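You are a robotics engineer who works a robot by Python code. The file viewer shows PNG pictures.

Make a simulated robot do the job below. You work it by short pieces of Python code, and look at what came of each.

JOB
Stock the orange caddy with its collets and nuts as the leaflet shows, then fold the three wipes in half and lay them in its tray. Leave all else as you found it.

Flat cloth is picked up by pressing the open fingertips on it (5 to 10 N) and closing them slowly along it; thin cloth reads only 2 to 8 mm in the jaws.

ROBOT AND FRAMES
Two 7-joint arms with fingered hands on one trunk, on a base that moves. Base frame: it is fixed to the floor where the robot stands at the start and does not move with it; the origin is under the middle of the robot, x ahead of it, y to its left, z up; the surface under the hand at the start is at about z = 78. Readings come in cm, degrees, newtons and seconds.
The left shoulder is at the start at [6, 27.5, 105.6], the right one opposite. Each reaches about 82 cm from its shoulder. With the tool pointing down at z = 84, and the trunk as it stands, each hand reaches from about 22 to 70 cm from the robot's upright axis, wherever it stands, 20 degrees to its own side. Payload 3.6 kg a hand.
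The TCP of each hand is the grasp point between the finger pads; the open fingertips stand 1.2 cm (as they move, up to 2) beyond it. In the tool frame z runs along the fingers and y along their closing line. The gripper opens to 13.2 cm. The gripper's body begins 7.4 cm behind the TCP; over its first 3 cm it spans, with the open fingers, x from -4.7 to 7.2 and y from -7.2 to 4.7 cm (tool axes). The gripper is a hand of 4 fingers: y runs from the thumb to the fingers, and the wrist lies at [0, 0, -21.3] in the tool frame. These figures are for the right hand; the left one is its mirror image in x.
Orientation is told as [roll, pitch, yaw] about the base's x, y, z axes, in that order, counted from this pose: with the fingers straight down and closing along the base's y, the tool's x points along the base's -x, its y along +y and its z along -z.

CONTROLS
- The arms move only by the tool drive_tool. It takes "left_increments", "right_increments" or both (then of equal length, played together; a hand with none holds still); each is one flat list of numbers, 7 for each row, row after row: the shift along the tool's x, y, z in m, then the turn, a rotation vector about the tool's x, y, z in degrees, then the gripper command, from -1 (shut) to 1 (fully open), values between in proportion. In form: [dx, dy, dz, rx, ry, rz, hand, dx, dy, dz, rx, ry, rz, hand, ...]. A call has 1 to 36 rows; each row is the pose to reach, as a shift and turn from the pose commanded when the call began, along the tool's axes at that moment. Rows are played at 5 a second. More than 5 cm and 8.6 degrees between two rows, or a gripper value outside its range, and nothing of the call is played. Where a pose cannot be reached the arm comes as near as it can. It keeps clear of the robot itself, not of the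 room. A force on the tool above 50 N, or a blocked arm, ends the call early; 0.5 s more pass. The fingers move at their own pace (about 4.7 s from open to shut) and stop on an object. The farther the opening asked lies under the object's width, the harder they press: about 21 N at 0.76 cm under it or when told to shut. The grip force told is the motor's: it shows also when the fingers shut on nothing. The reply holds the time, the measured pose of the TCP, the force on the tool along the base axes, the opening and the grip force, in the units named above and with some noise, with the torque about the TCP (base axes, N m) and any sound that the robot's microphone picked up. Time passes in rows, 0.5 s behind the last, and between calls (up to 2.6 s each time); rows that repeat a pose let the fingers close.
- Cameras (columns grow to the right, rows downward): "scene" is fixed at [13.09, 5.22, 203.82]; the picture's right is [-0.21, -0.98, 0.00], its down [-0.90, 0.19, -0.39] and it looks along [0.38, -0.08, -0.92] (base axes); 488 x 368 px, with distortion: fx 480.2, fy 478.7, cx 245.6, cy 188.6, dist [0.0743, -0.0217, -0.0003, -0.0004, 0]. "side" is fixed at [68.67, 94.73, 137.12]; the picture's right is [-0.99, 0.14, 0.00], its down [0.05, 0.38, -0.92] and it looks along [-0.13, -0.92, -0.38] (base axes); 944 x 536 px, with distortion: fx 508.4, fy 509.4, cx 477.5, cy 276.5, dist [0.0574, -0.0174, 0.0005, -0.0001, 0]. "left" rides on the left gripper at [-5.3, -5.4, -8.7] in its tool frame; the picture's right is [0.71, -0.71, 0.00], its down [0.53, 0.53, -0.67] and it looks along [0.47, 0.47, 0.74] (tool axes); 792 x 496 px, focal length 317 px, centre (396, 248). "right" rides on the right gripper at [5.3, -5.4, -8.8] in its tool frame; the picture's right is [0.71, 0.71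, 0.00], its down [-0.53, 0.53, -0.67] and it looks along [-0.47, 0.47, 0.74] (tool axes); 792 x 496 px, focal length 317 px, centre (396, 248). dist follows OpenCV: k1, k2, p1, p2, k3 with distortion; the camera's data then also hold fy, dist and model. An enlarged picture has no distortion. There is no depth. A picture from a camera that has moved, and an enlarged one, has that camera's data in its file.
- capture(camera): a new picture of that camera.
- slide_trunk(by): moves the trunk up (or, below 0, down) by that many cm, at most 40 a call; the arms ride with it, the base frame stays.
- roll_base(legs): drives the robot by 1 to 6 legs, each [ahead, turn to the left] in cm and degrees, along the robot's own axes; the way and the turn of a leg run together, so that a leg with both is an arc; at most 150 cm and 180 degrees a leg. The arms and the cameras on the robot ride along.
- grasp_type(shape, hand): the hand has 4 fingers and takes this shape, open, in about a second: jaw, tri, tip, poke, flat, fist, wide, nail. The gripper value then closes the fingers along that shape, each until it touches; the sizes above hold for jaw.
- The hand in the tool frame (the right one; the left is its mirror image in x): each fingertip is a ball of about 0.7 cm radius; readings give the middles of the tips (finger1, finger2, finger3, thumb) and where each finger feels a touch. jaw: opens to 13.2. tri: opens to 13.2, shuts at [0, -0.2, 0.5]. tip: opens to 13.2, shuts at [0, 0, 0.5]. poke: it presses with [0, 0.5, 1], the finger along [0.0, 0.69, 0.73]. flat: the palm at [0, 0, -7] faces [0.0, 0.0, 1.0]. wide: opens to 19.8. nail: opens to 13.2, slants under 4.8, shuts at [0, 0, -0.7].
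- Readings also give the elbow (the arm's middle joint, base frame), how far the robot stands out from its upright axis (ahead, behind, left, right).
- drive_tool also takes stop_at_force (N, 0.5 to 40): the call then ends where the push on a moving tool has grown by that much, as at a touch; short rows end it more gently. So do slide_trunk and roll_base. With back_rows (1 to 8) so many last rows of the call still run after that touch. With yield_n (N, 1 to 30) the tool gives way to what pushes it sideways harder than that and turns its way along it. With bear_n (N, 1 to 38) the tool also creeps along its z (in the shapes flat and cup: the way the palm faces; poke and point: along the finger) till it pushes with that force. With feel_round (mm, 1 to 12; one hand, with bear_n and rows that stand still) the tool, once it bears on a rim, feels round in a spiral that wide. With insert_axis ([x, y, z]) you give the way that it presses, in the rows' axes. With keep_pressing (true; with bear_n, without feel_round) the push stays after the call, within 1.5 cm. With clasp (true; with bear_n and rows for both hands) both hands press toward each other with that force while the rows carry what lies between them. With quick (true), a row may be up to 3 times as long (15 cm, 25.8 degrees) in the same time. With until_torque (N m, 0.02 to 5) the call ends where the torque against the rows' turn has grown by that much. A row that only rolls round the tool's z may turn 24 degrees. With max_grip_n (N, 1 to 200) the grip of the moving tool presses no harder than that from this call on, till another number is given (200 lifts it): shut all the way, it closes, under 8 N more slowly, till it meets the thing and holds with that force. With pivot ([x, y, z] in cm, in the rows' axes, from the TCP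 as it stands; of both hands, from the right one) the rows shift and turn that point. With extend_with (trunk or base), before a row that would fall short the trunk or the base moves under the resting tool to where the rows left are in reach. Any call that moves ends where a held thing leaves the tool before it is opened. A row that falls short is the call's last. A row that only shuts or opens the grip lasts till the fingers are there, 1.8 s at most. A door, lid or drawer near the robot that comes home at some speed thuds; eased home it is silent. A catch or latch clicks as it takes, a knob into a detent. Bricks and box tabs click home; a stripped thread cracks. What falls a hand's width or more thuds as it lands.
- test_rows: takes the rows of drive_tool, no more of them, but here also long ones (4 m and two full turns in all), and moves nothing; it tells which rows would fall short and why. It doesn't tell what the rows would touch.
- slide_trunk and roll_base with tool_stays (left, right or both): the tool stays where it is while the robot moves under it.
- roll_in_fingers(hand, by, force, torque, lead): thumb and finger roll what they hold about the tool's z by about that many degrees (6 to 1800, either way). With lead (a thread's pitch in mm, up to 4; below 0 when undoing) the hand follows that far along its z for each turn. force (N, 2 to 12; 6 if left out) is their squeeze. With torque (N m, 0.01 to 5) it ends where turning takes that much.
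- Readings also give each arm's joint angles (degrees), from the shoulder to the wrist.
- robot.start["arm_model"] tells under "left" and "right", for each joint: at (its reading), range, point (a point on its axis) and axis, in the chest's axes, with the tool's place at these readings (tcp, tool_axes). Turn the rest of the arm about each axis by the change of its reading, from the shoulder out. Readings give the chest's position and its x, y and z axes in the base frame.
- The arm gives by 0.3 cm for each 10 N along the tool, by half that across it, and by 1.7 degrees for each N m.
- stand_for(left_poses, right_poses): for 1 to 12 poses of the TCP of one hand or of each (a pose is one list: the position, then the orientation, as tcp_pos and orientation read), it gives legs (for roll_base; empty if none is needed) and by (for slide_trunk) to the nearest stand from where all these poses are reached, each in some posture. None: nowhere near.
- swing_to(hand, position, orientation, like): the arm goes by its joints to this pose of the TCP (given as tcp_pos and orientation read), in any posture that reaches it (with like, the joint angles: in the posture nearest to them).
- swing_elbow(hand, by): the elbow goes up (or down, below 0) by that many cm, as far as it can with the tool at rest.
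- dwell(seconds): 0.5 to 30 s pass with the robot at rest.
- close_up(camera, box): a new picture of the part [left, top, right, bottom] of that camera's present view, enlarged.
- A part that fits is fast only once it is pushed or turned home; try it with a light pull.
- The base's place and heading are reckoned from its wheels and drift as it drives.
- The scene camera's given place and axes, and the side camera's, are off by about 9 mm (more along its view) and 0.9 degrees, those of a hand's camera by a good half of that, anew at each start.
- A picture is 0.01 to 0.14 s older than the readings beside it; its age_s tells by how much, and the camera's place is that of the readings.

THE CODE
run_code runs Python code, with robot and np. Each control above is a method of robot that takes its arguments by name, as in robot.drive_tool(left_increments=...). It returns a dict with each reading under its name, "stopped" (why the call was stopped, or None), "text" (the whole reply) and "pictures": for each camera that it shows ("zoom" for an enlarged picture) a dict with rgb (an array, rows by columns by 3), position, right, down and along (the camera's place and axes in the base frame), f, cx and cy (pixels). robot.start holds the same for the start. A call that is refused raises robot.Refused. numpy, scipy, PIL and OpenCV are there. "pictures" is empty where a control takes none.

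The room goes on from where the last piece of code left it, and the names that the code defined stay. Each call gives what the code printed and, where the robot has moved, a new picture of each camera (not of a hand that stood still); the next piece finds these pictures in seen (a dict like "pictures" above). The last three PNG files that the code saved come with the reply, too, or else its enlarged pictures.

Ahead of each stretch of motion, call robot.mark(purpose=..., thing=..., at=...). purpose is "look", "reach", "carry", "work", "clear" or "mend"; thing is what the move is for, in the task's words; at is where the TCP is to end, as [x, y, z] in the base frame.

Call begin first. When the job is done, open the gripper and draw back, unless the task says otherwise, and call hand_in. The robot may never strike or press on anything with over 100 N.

Request:
begin()

```text
The code runs in /workdir/runs/start0.
time_s: 0.0
left_tcp_pos: [40.98, 9.71, 100.62]
left_orientation: [0.3, -0.1, 0.3]
left_wrist_force: [0.0, 0.0, 0.0]
left_torque: [0.0, 0.0, 0.0]
left_grip_width: 13.18
left_grasp_force: 0.1
left_shape: jaw
left_fingertips: [[-7.32, -0.04, 0.46], [0.07, 7.29, 0.59], [7.31, 0.07, 0.58], [0.06, -7.28, 0.49]]
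left_joint angles: [110.2, 47.6, -69.7, 101.5, -66.9, 97.4, -9.6]
left_elbow: [33.29, 37.2, 117.39]
right_tcp_pos: [43.14, -20.96, 92.2]
right_orientation: [0.2, 0.2, 0.5]
right_wrist_force: [0.0, 0.0, 0.0]
right_torque: [0.0, 0.0, 0.0]
right_grip_width: 13.18
right_grasp_force: 0.0
right_shape: jaw
right_fingertips: [[7.21, 0.0, 0.5], [-0.05, 7.19, 0.47], [-7.2, 0.04, 0.49], [-0.08, -7.29, 0.53]]
right_joint angles: [131.1, 61.7, -119.1, 111.4, -57.4, 64.8, 146.2]
right_elbow: [26.4, -42.1, 124.5]
trunk travel left (down, up): [-30.9, 36.6]
robot x, y, heading: [-0.04, -0.27, 0.1]
stands out: [51.0, 25.0, 43.0, 50.0]
chest position: [1.94, 0.02, 103.19]
chest axes: [[0.996, 0.0, -0.0896], [0.0, 1.0, 0.0], [0.0896, 0.0, 0.996]]
at 0 s; pictures: scene, right, left, side
```

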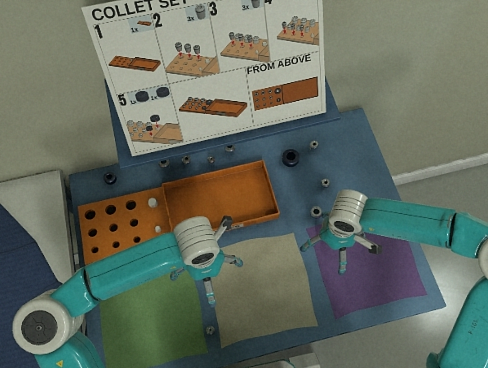

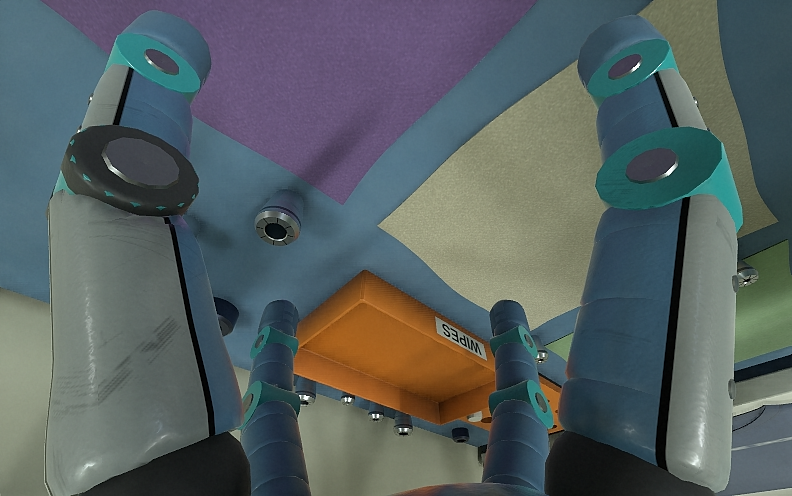

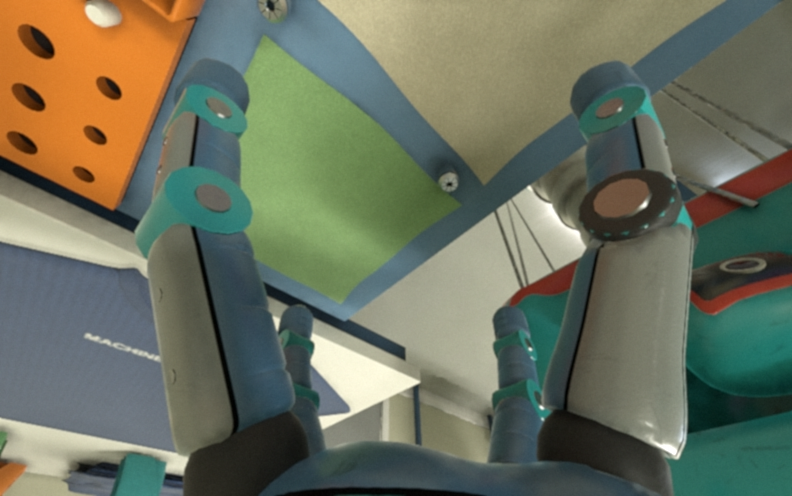

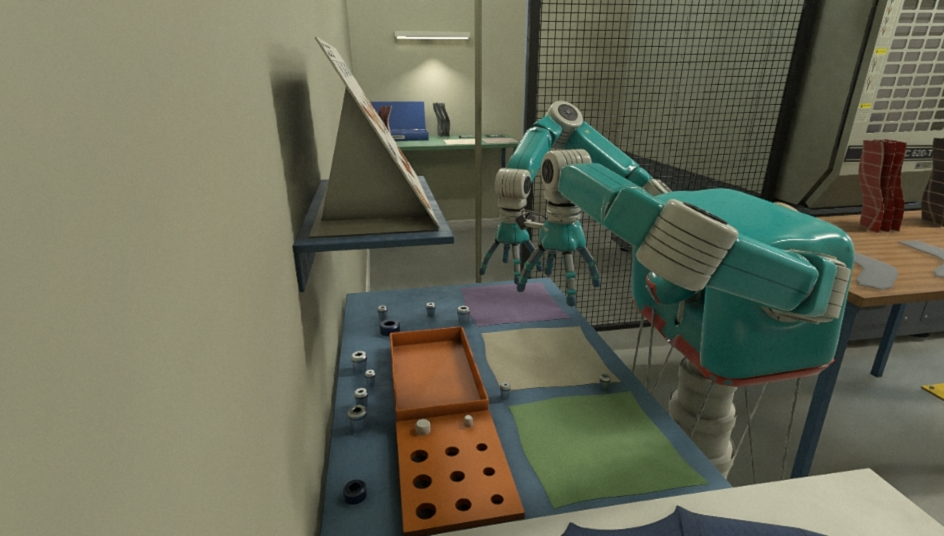

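```python
from PIL import Image
import cv2
print(robot.start.keys())
print(robot.start['arm_model'])
def save(p,name,scale=1):
    im=Image.fromarray(p['rgb'])
    if scale!=1: im=im.resize((int(im.width*scale),int(im.height*scale)),Image.LANCZOS)
    im.save(name)
r=robot.close_up(camera='scene',box=[80,0,340,165]); print(r['text']); z=r['pictures']['zoom']; print(z['rgb'].shape,{k:v for k,v in z.items() if k!='rgb'}); save(z,'a.png')
r=robot.close_up(camera='scene',box=[60,120,360,300]); z=r['pictures']['zoom']; save(z,'b.png')
r=robot.close_up(camera='side',box=[300,270,740,536]); z=r['pictures']['zoom']; save(z,'c.png')
```

```text
dict_keys(['stopped', 'text', 'time_s', 'left_tcp_pos', 'left_orientation', 'left_wrist_force', 'left_torque', 'left_grip_width', 'left_grasp_force', 'left_shape', 'left_fingertips', 'left_joint angles', 'left_elbow', 'right_tcp_pos', 'right_orientation', 'right_wrist_force', 'right_torque', 'right_grip_width', 'right_grasp_force', 'right_shape', 'right_fingertips', 'right_joint angles', 'right_elbow', 'trunk travel left (down, up)', 'robot x, y, heading', 'stands out', 'chest position', 'chest axes', 'pictures', 'arm_model'])
{'left': {'at': [110.16, 47.63, -69.68, 101.45, -66.87, 97.41, -9.62], 'range': [[-66.0, 170.0], [-23.0, 147.0], [-147.0, 147.0], [2.0, 144.0], [-164.0, 164.0], [-115.0, 115.0], [-172.0, 172.0]], 'point': [[1.89, 21.46, 0.14], [3.77, 27.46, 2.73], [11.34, 31.17, 6.79], [29.96, 37.15, 16.95], [33.93, 28.74, 19.6], [37.04, 9.6, 22.31], [37.54, 9.63, 16.83]], 'axis': [[0.0003, -0.9553, -0.2955], [-0.3454, -0.2774, 0.8965], [-0.809, -0.3962, -0.4343], [0.4891, -0.0438, -0.8711], [-0.159, 0.9775, -0.1385], [0.9808, 0.1724, 0.0912], [-0.0915, -0.0057, 0.9958]], 'slides': [False, False, False, False, False, False, False],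 'tcp': [38.99, 9.72, 1.11], 'tool_axes': [[-0.9958, -0.0054, -0.0916], [-0.0059, 1.0, 0.0052], [0.0915, 0.0057, -0.9958]]}, 'right': {'at': [131.12, 61.7, -119.09, 111.37, -57.42, 64.85, 146.22], 'range': [[-66.0, 170.0], [-23.0, 147.0], [-147.0, 147.0], [2.0, 144.0], [-164.0, 164.0], [-115.0, 115.0], [-172.0, 172.0]], 'point': [[1.89, -21.46, 0.14], [3.4, -27.28, 3.33], [8.42, -32.25, 9.47], [22.42, -42.08, 23.35], [29.61, -35.89, 21.5], [40.03, -21.05, 14.11], [40.51, -21.03, 8.63]], 'axis': [[-0.0003, -0.9553, 0.2955], [0.6583, -0.2227, -0.7191], [0.5366, -0.5312, 0.6557], [-0.3185, 0.5921, 0.7403], [0.5322, 0.758, -0.3772], [-0.8325, 0.5495, -0.0704], [0.0868, 0.004, -0.9962]], 'slides': [False, False, False, False, False, False, False], 'tcp': [41.88, -20.96, -7.1], 'tool_axes': [[-0.9962, -0.0078, -0.0869], [-0.0082, 1.0, 0.0033], [0.0868, 0.004, -0.9962]]}}
1.89 times; it has an f, cx and cy of its own
(372, 488, 3) {'position': array([ 13.09,   5.22, 203.82]), 'right': array([-0.2107, -0.9775,  0.    ]), 'down': array([-0.9011,  0.1942, -0.3877]), 'along': array([ 0.379 , -0.0817, -0.9218]), 'f': 907.5, 'cx': 310.0, 'cy': 355.9, 'age_s': 0.022}
at 0 s; pictures: a.png, b.png, c.png
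```

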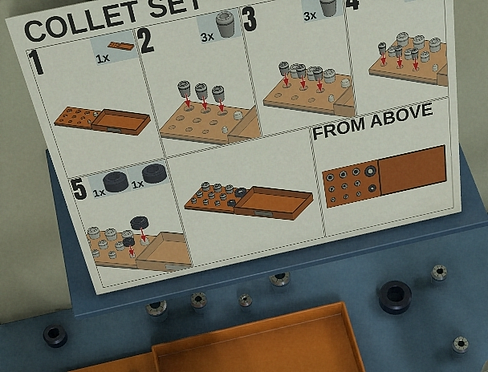

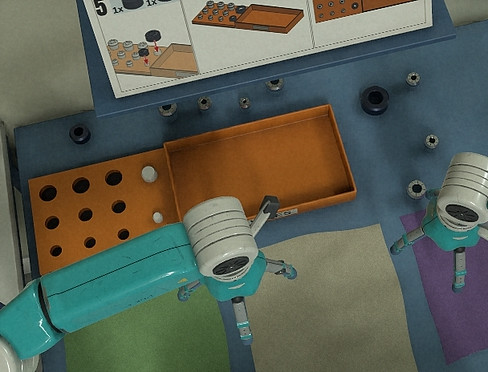

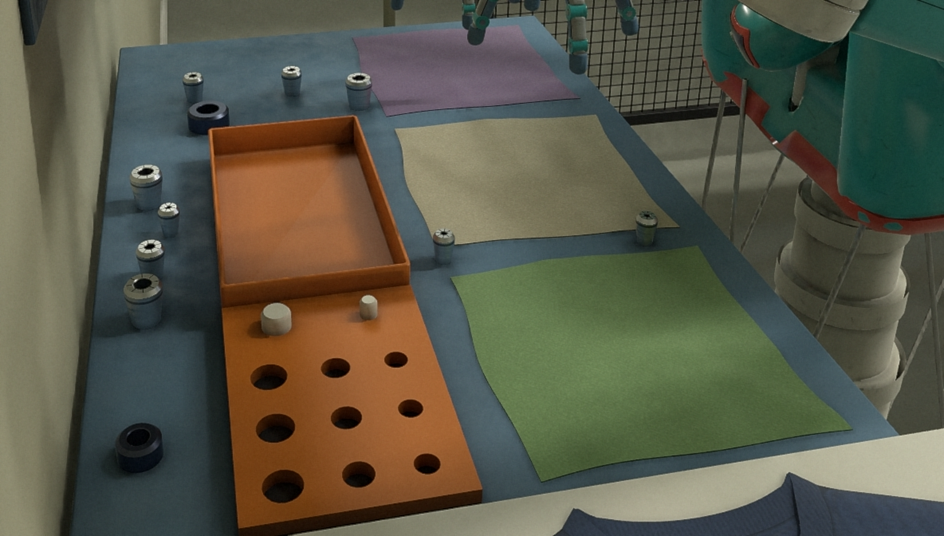

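```python
def cu(cam,box,name=None,scale=1):
    r=robot.close_up(camera=cam,box=box); z=r['pictures']['zoom']
    if name: save(z,name,scale)
    return z
cu('scene',[140,0,235,80],'a.png',2)
cu('scene',[230,0,325,75],'b.png',2)
cu('scene',[110,80,195,150],'c.png',2)
```

```text
at 0 s; pictures: a.png, b.png, c.png
```

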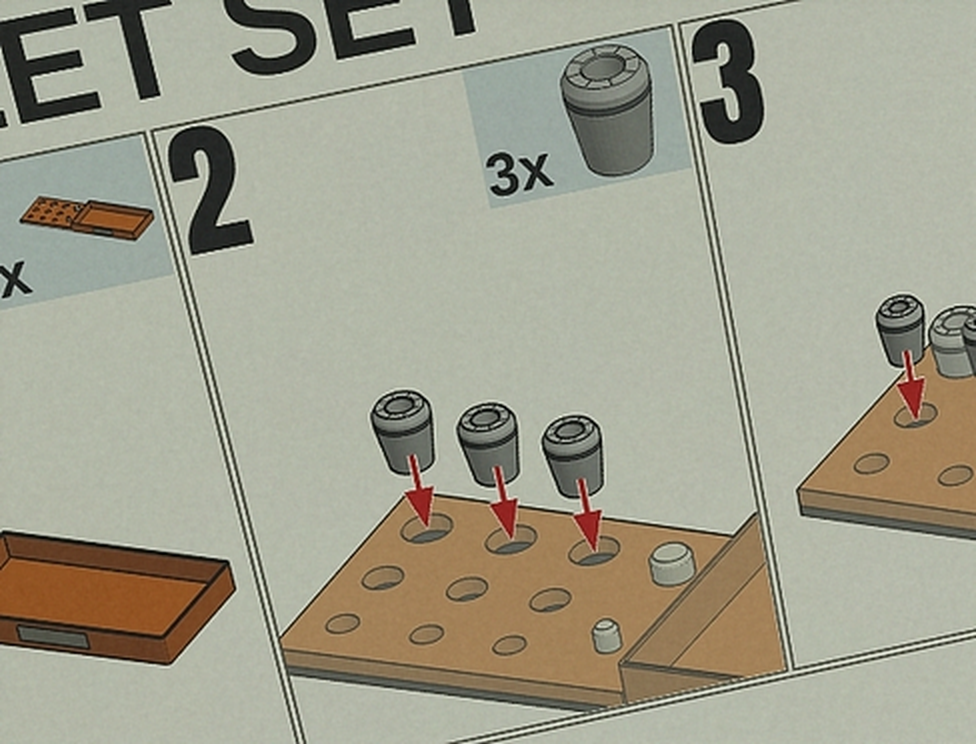

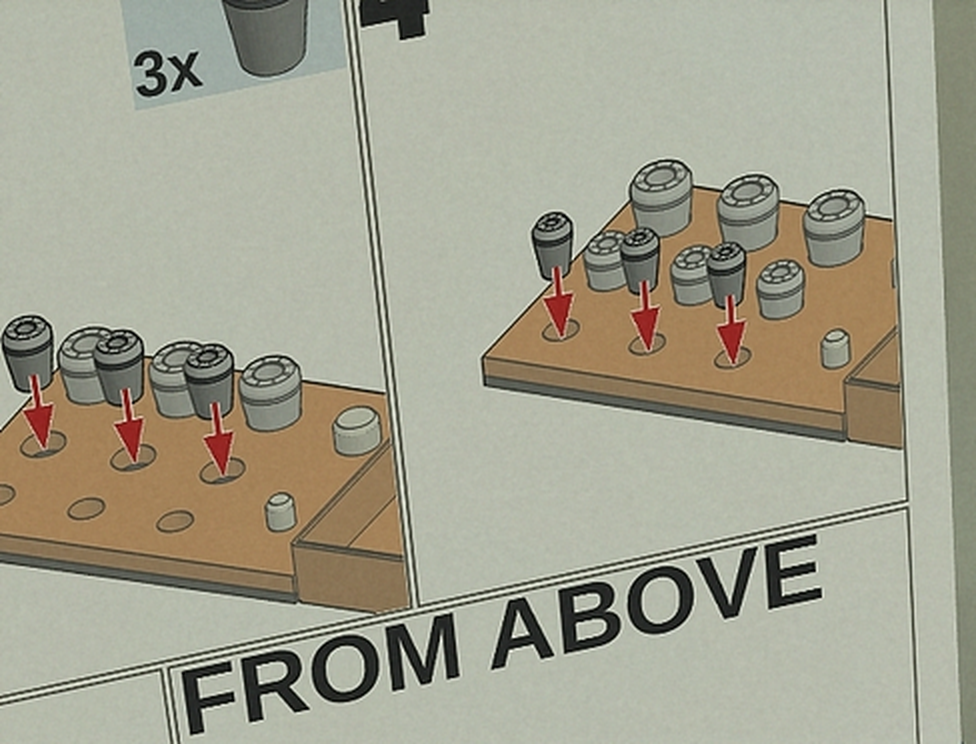

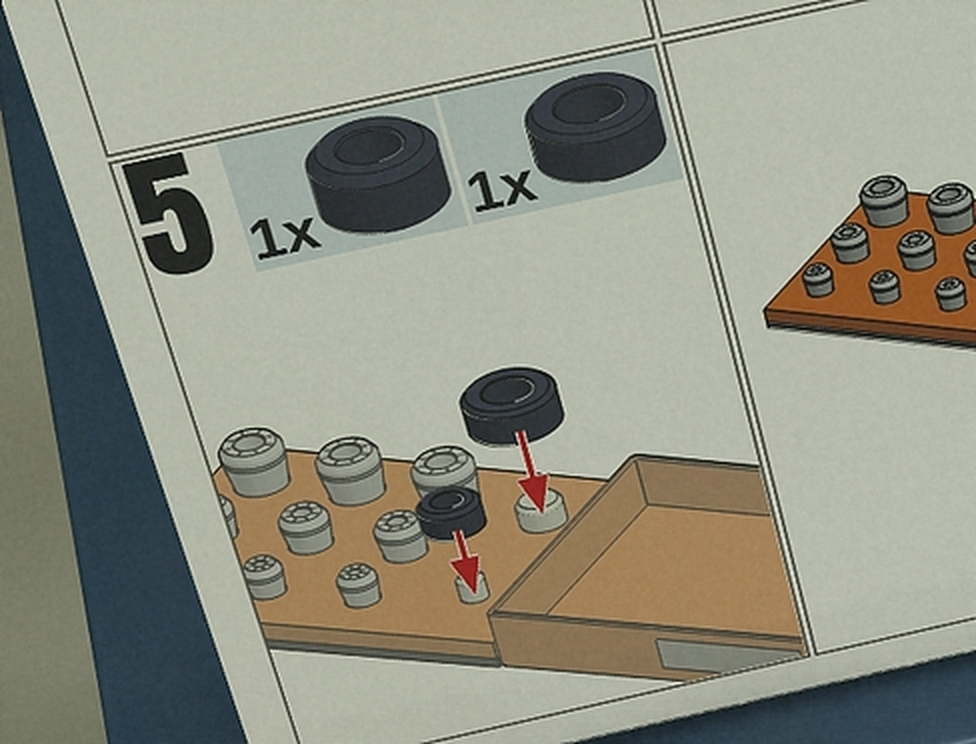

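```python
cu('scene',[240,55,325,125],'a.png',2)
cu('scene',[170,70,255,140],'b.png',2)
cu('scene',[85,0,175,85],'c.png',2)
```

```text
at 0 s; pictures: a.png, b.png, c.png
```

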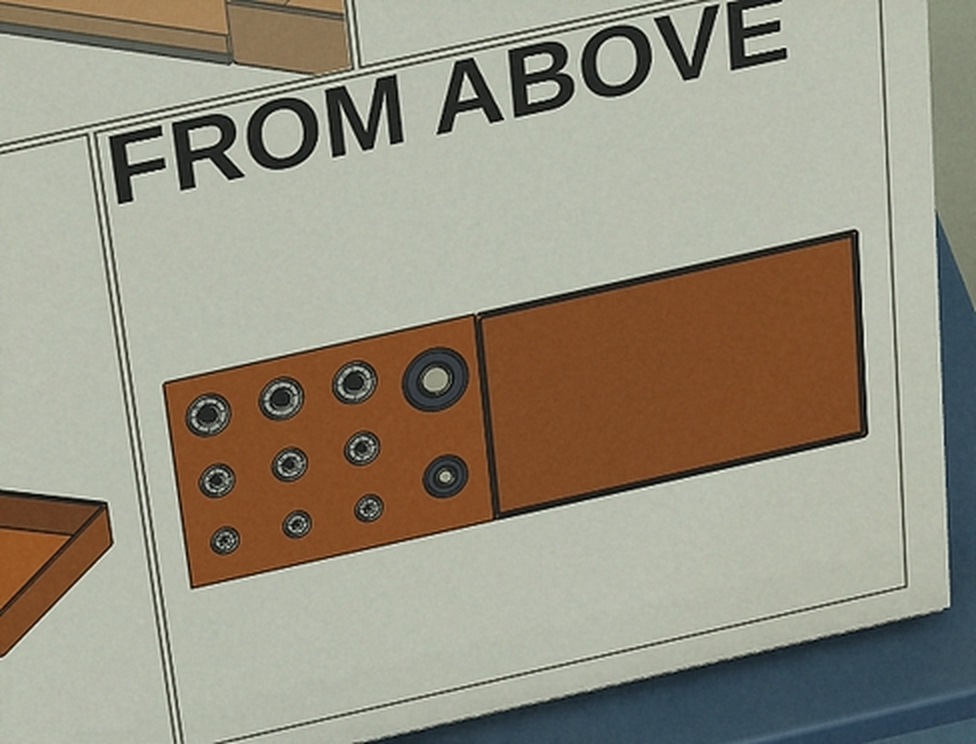

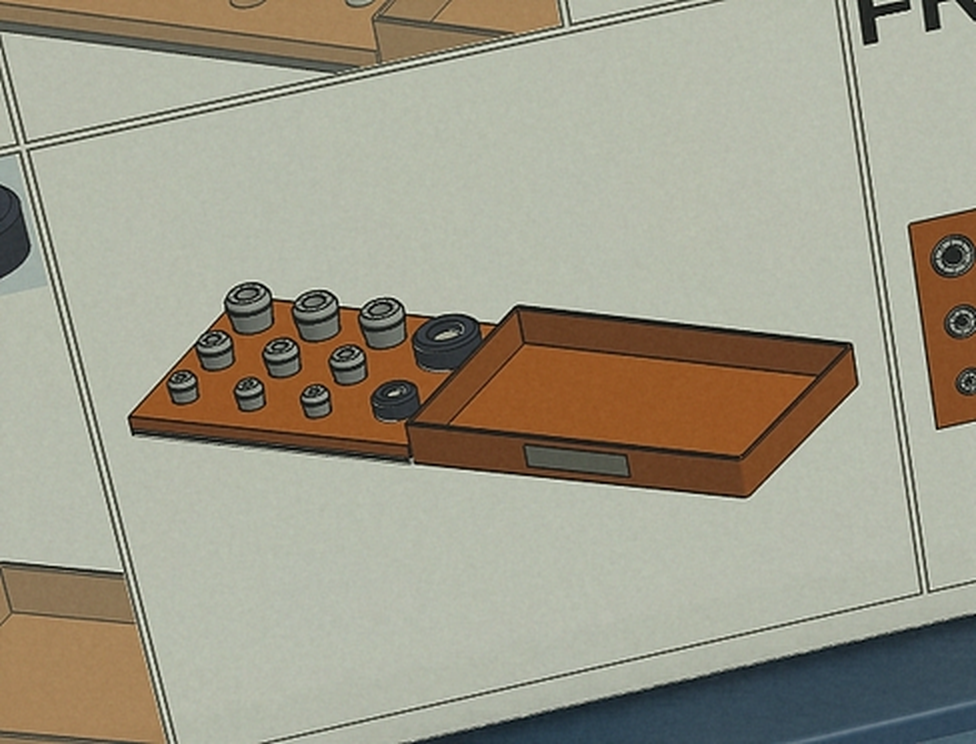

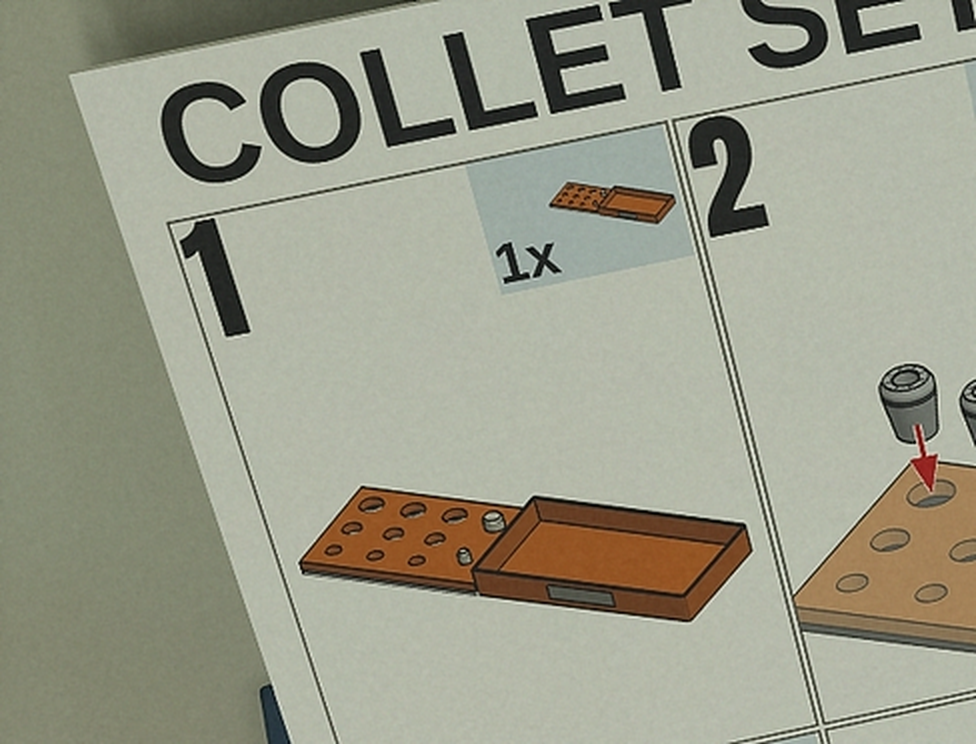

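```python
Z={}
Z['s1']=cu('scene',[70,160,180,270],'a.png',2)
Z['s2']=cu('scene',[150,125,250,200],'b.png',2)
Z['s3']=cu('scene',[250,130,360,230],'c.png',2)
for k in Z: print(k,Z[k]['rgb'].shape,{a:b for a,b in Z[k].items() if a!='rgb'})
for k,p in robot.start['pictures'].items(): print(k,{a:b for a,b in p.items() if a!='rgb'})
```

```text
s1 (372, 488, 3) {'position': array([ 13.09,   5.22, 203.82]), 'right': array([-0.2107, -0.9775,  0.    ]), 'down': array([-0.9011,  0.1942, -0.3877]), 'along': array([ 0.379 , -0.0817, -0.9218]), 'f': 1625.4, 'cx': 648.7, 'cy': 96.9, 'age_s': 0.022}
s2 (372, 488, 3) {'position': array([ 13.09,   5.22, 203.82]), 'right': array([-0.2107, -0.9775,  0.    ]), 'down': array([-0.9011,  0.1942, -0.3877]), 'along': array([ 0.379 , -0.0817, -0.9218]), 'f': 2350.1, 'cx': 466.5, 'cy': 314.1, 'age_s': 0.022}
s3 (372, 488, 3) {'position': array([ 13.09,   5.22, 203.82]), 'right': array([-0.2107, -0.9775,  0.    ]), 'down': array([-0.9011,  0.1942, -0.3877]), 'along': array([ 0.379 , -0.0817, -0.9218]), 'f': 1784.8, 'cx': 24.1, 'cy': 218.1, 'age_s': 0.022}
scene {'position': array([ 13.09,   5.22, 203.82]), 'right': array([-0.2107, -0.9775,  0.    ]), 'down': array([-0.9011,  0.1942, -0.3877]), 'along': array([ 0.379 , -0.0817, -0.9218]), 'f': 480.2, 'cx': 245.6, 'cy': 188.6, 'fy': 478.7, 'dist': array([ 0.0743, -0.0217, -0.0003, -0.0004,  0.    ]), 'model': 'radial', 'age_s': 0.022}
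right {'position': array([ 37.87, -26.36, 100.97]), 'right': array([-0.7109,  0.7032,  0.0059]), 'down': array([0.5261, 0.5264, 0.668 ]), 'along': array([ 0.4666,  0.478 , -0.7442]), 'f': 317.0, 'cx': 396.0, 'cy': 248.0, 'age_s': 0.04}
left {'position': array([ 46.28,   4.36, 109.43]), 'right': array([-0.705 , -0.7092, -0.0042]), 'down': array([-0.5278,  0.5207,  0.6711]), 'along': array([-0.4738,  0.4752, -0.7415]), 'f': 317.0, 'cx': 396.0, 'cy': 248.0, 'age_s': 0.018}
side {'position': array([ 68.67,  94.73, 137.12]), 'right': array([-0.9897,  0.1433,  0.    ]), 'down': array([ 0.0546,  0.377 , -0.9246]), 'along': array([-0.1325, -0.9151, -0.3809]), 'f': 508.4, 'cx': 477.5, 'cy': 276.5, 'fy': 509.4, 'dist': array([ 0.0574, -0.0174,  0.0005, -0.0001,  0.    ]), 'model': 'radial', 'age_s': 0.042}
at 0 s; pictures: a.png, b.png, c.png
```

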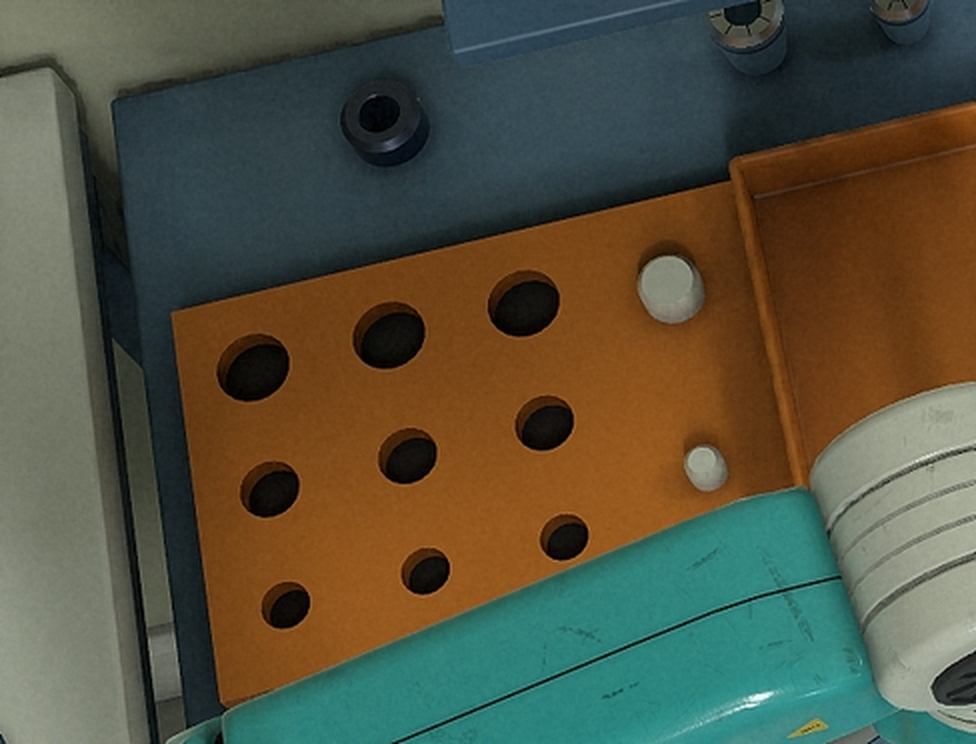

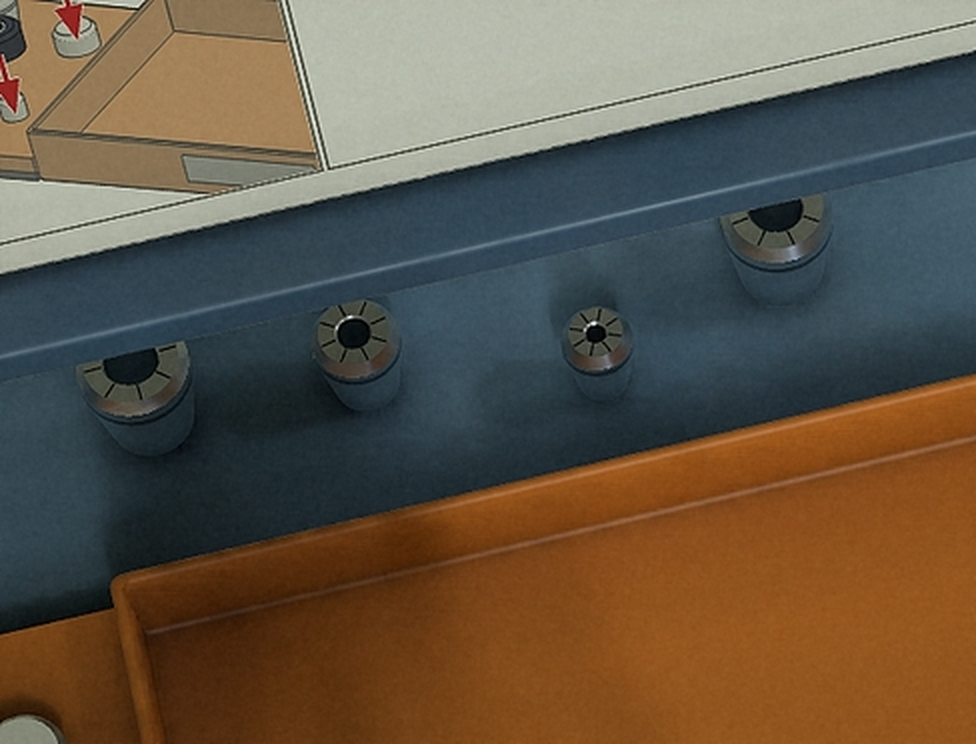

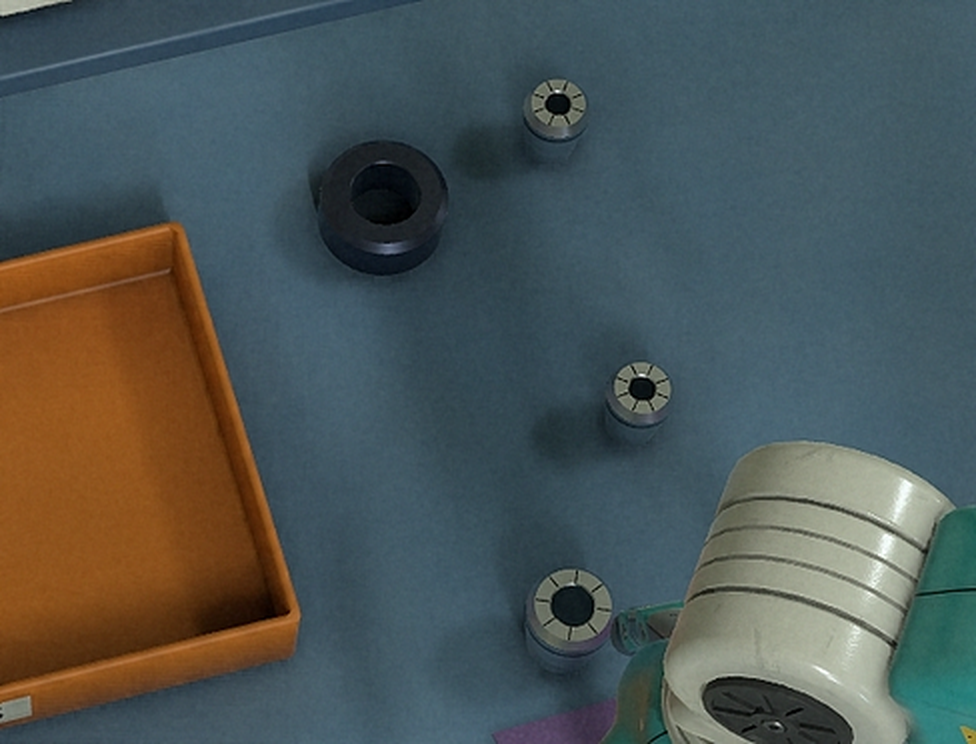

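```python
Z['d1']=cu('side',[325,400,545,536],'a.png',1.3)
Z['d2']=cu('side',[330,335,490,440],'b.png',1.3)
Z['d3']=cu('side',[350,280,510,370],'c.png',1.3)
for k in ['d1','d2','d3']: print(k,Z[k]['rgb'].shape,{a:b for a,b in Z[k].items() if a!='rgb'})
```

```text
d1 (536, 944, 3) {'position': array([ 68.67,  94.73, 137.12]), 'right': array([-0.9897,  0.1433,  0.    ]), 'down': array([ 0.0546,  0.377 , -0.9246]), 'along': array([-0.1325, -0.9151, -0.3809]), 'f': 2046.4, 'cx': 641.1, 'cy': -492.0, 'age_s': 0.042}
d2 (536, 944, 3) {'position': array([ 68.67,  94.73, 137.12]), 'right': array([-0.9897,  0.1433,  0.    ]), 'down': array([ 0.0546,  0.377 , -0.9246]), 'along': array([-0.1325, -0.9151, -0.3809]), 'f': 2614.4, 'cx': 817.0, 'cy': -298.4, 'age_s': 0.042}
d3 (536, 944, 3) {'position': array([ 68.67,  94.73, 137.12]), 'right': array([-0.9897,  0.1433,  0.    ]), 'down': array([ 0.0546,  0.377 , -0.9246]), 'along': array([-0.1325, -0.9151, -0.3809]), 'f': 3007.4, 'cx': 751.6, 'cy': -18.0, 'age_s': 0.042}
at 0 s; pictures: a.png, b.png, c.png
```

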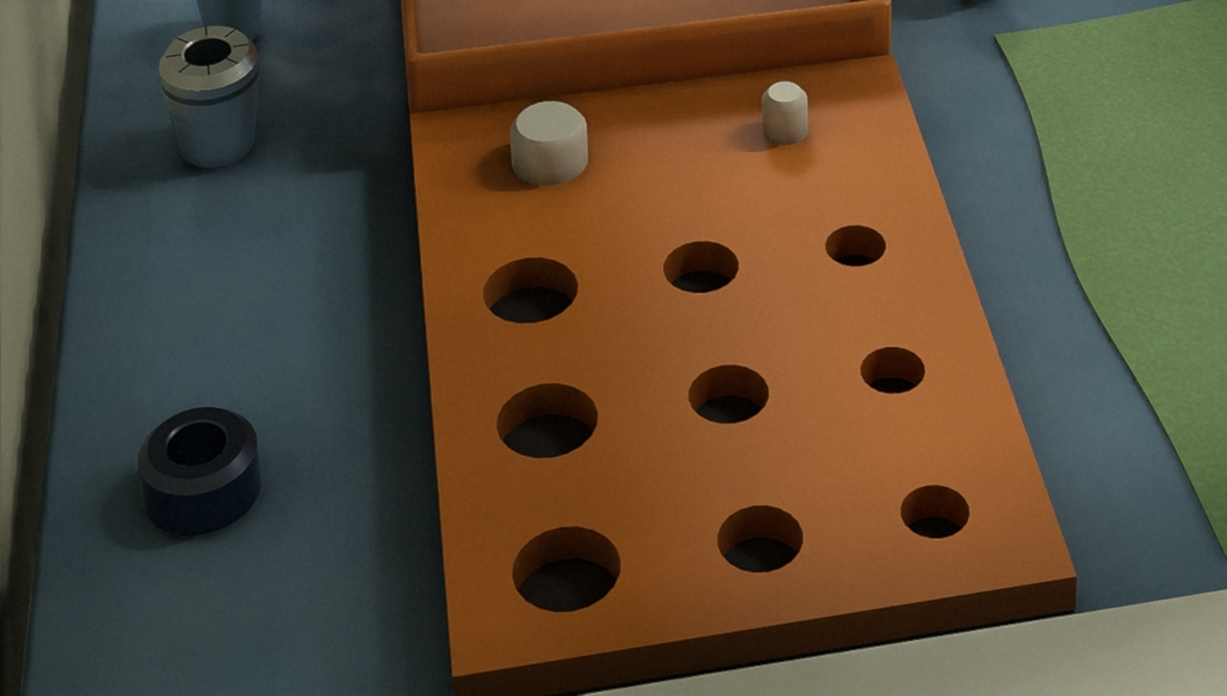

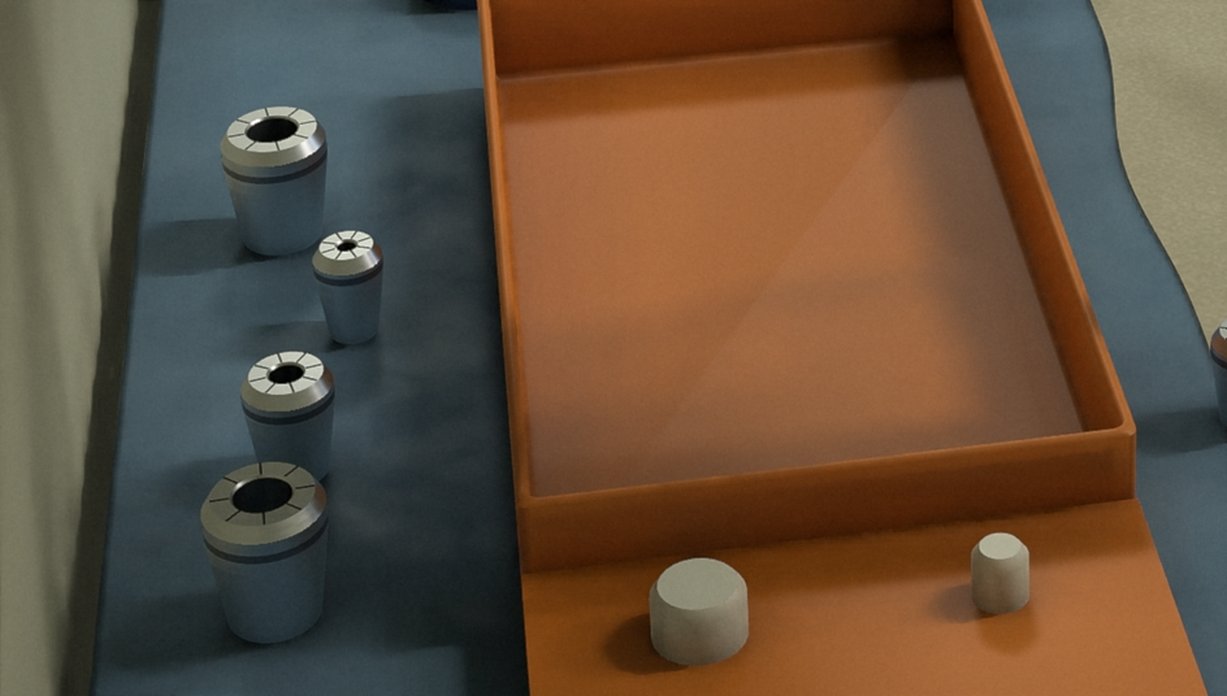

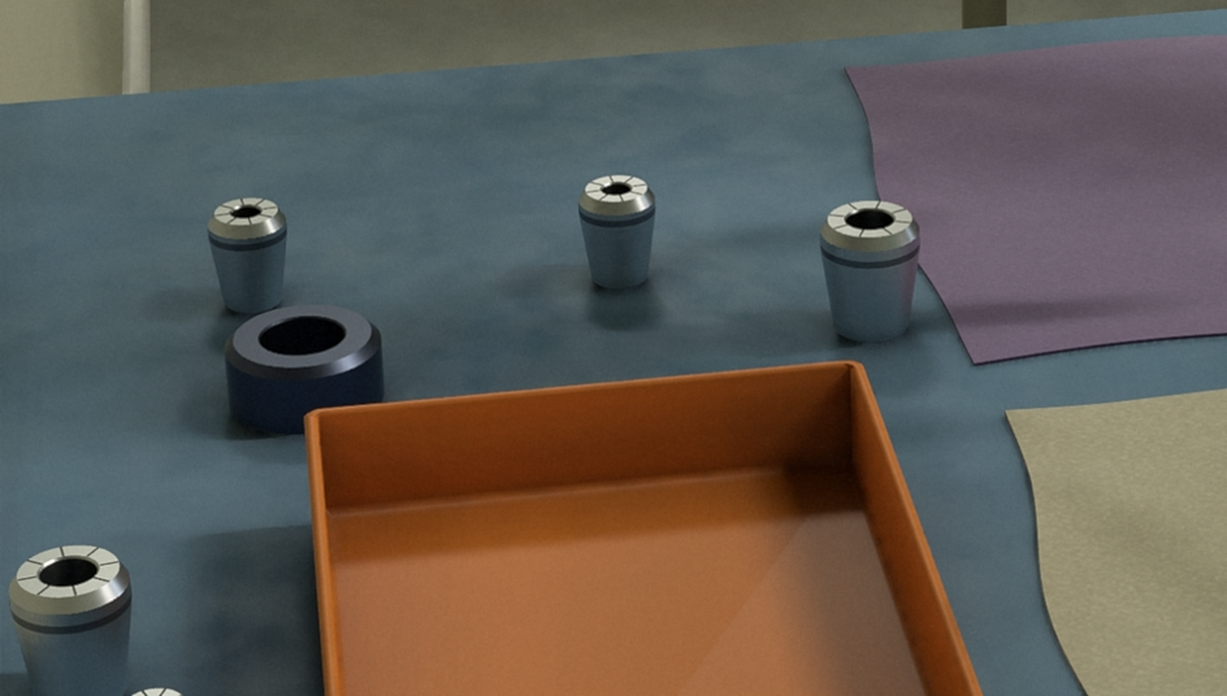

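```python
Z['s4']=cu('scene',[90,230,330,368],'a.png',2)
Z['s5']=cu('scene',[280,200,460,340],'b.png',2)
Z['d4']=cu('side',[470,320,730,520],'c.png',1.3)
```

```text
at 0 s; pictures: a.png, b.png, c.png
```

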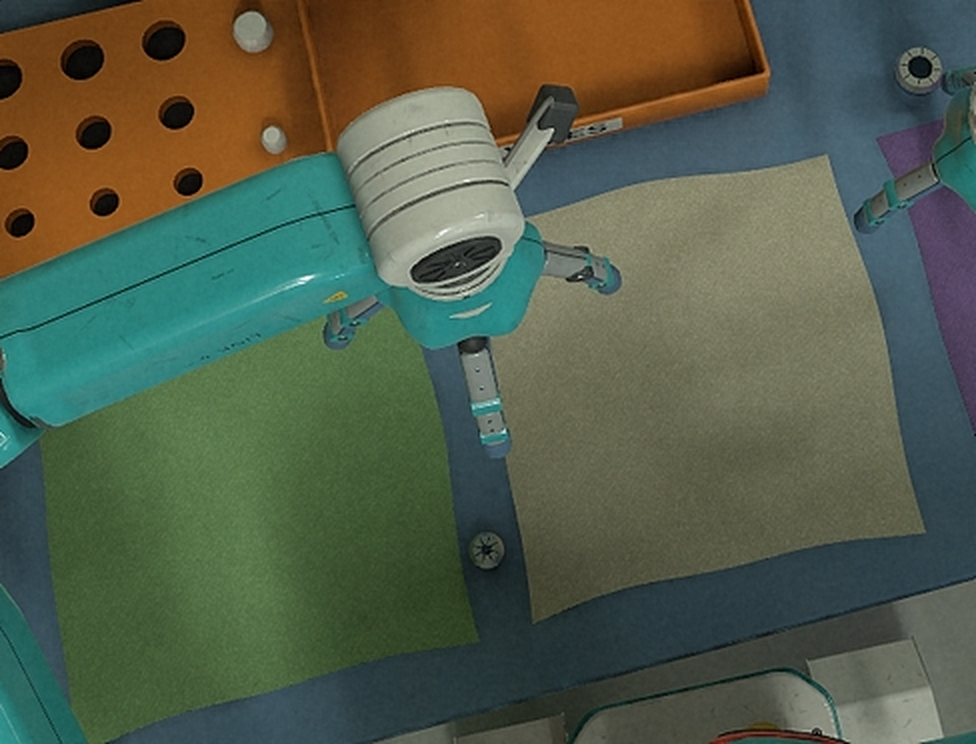

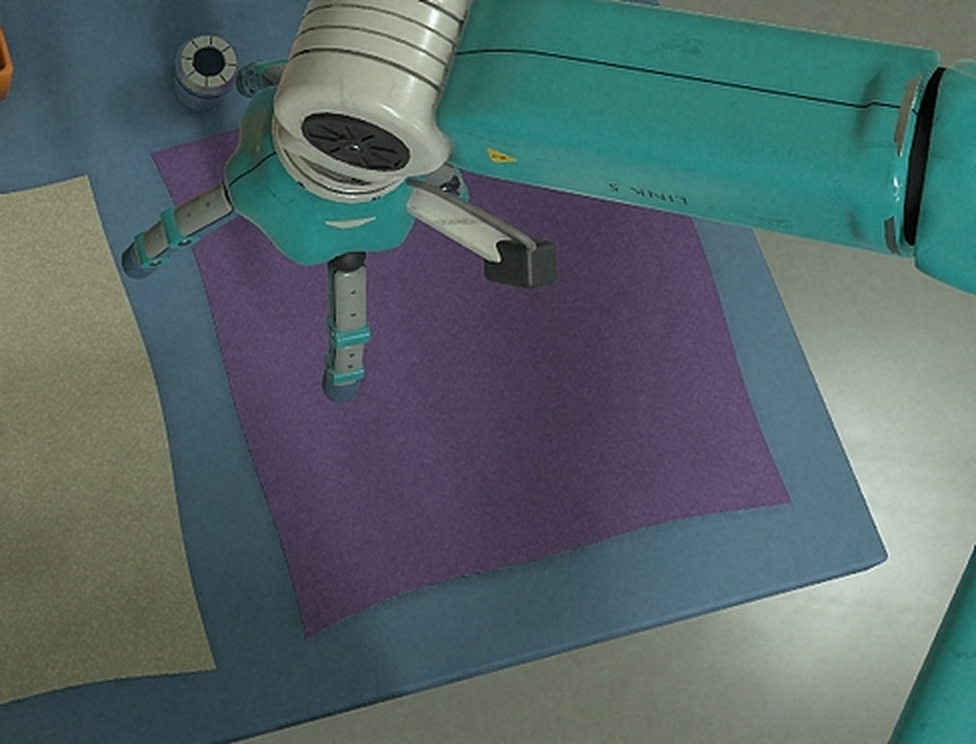

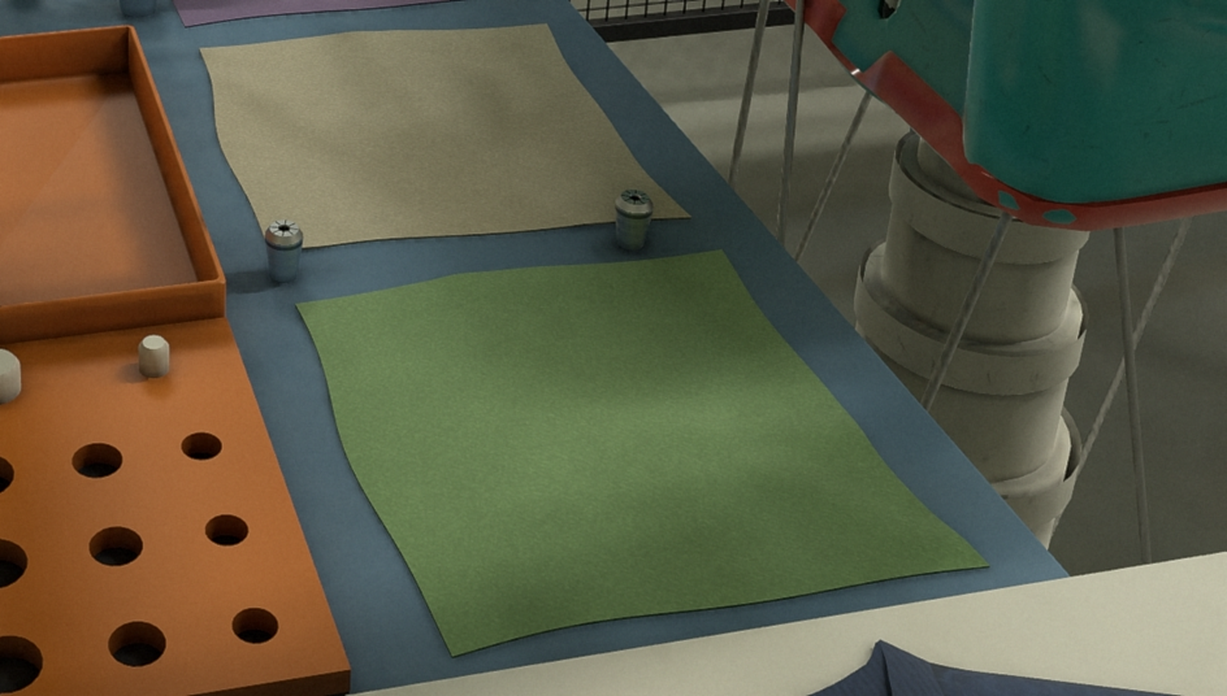

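```python
Z['l1']=cu('left',[0,0,320,230],'a.png',1.4)
Z['r1']=cu('right',[200,170,600,480],'b.png',1.4)
Z['d5']=cu('side',[270,20,640,330],'c.png',1.3)
```

```text
at 0 s; pictures: a.png, b.png, c.png
```

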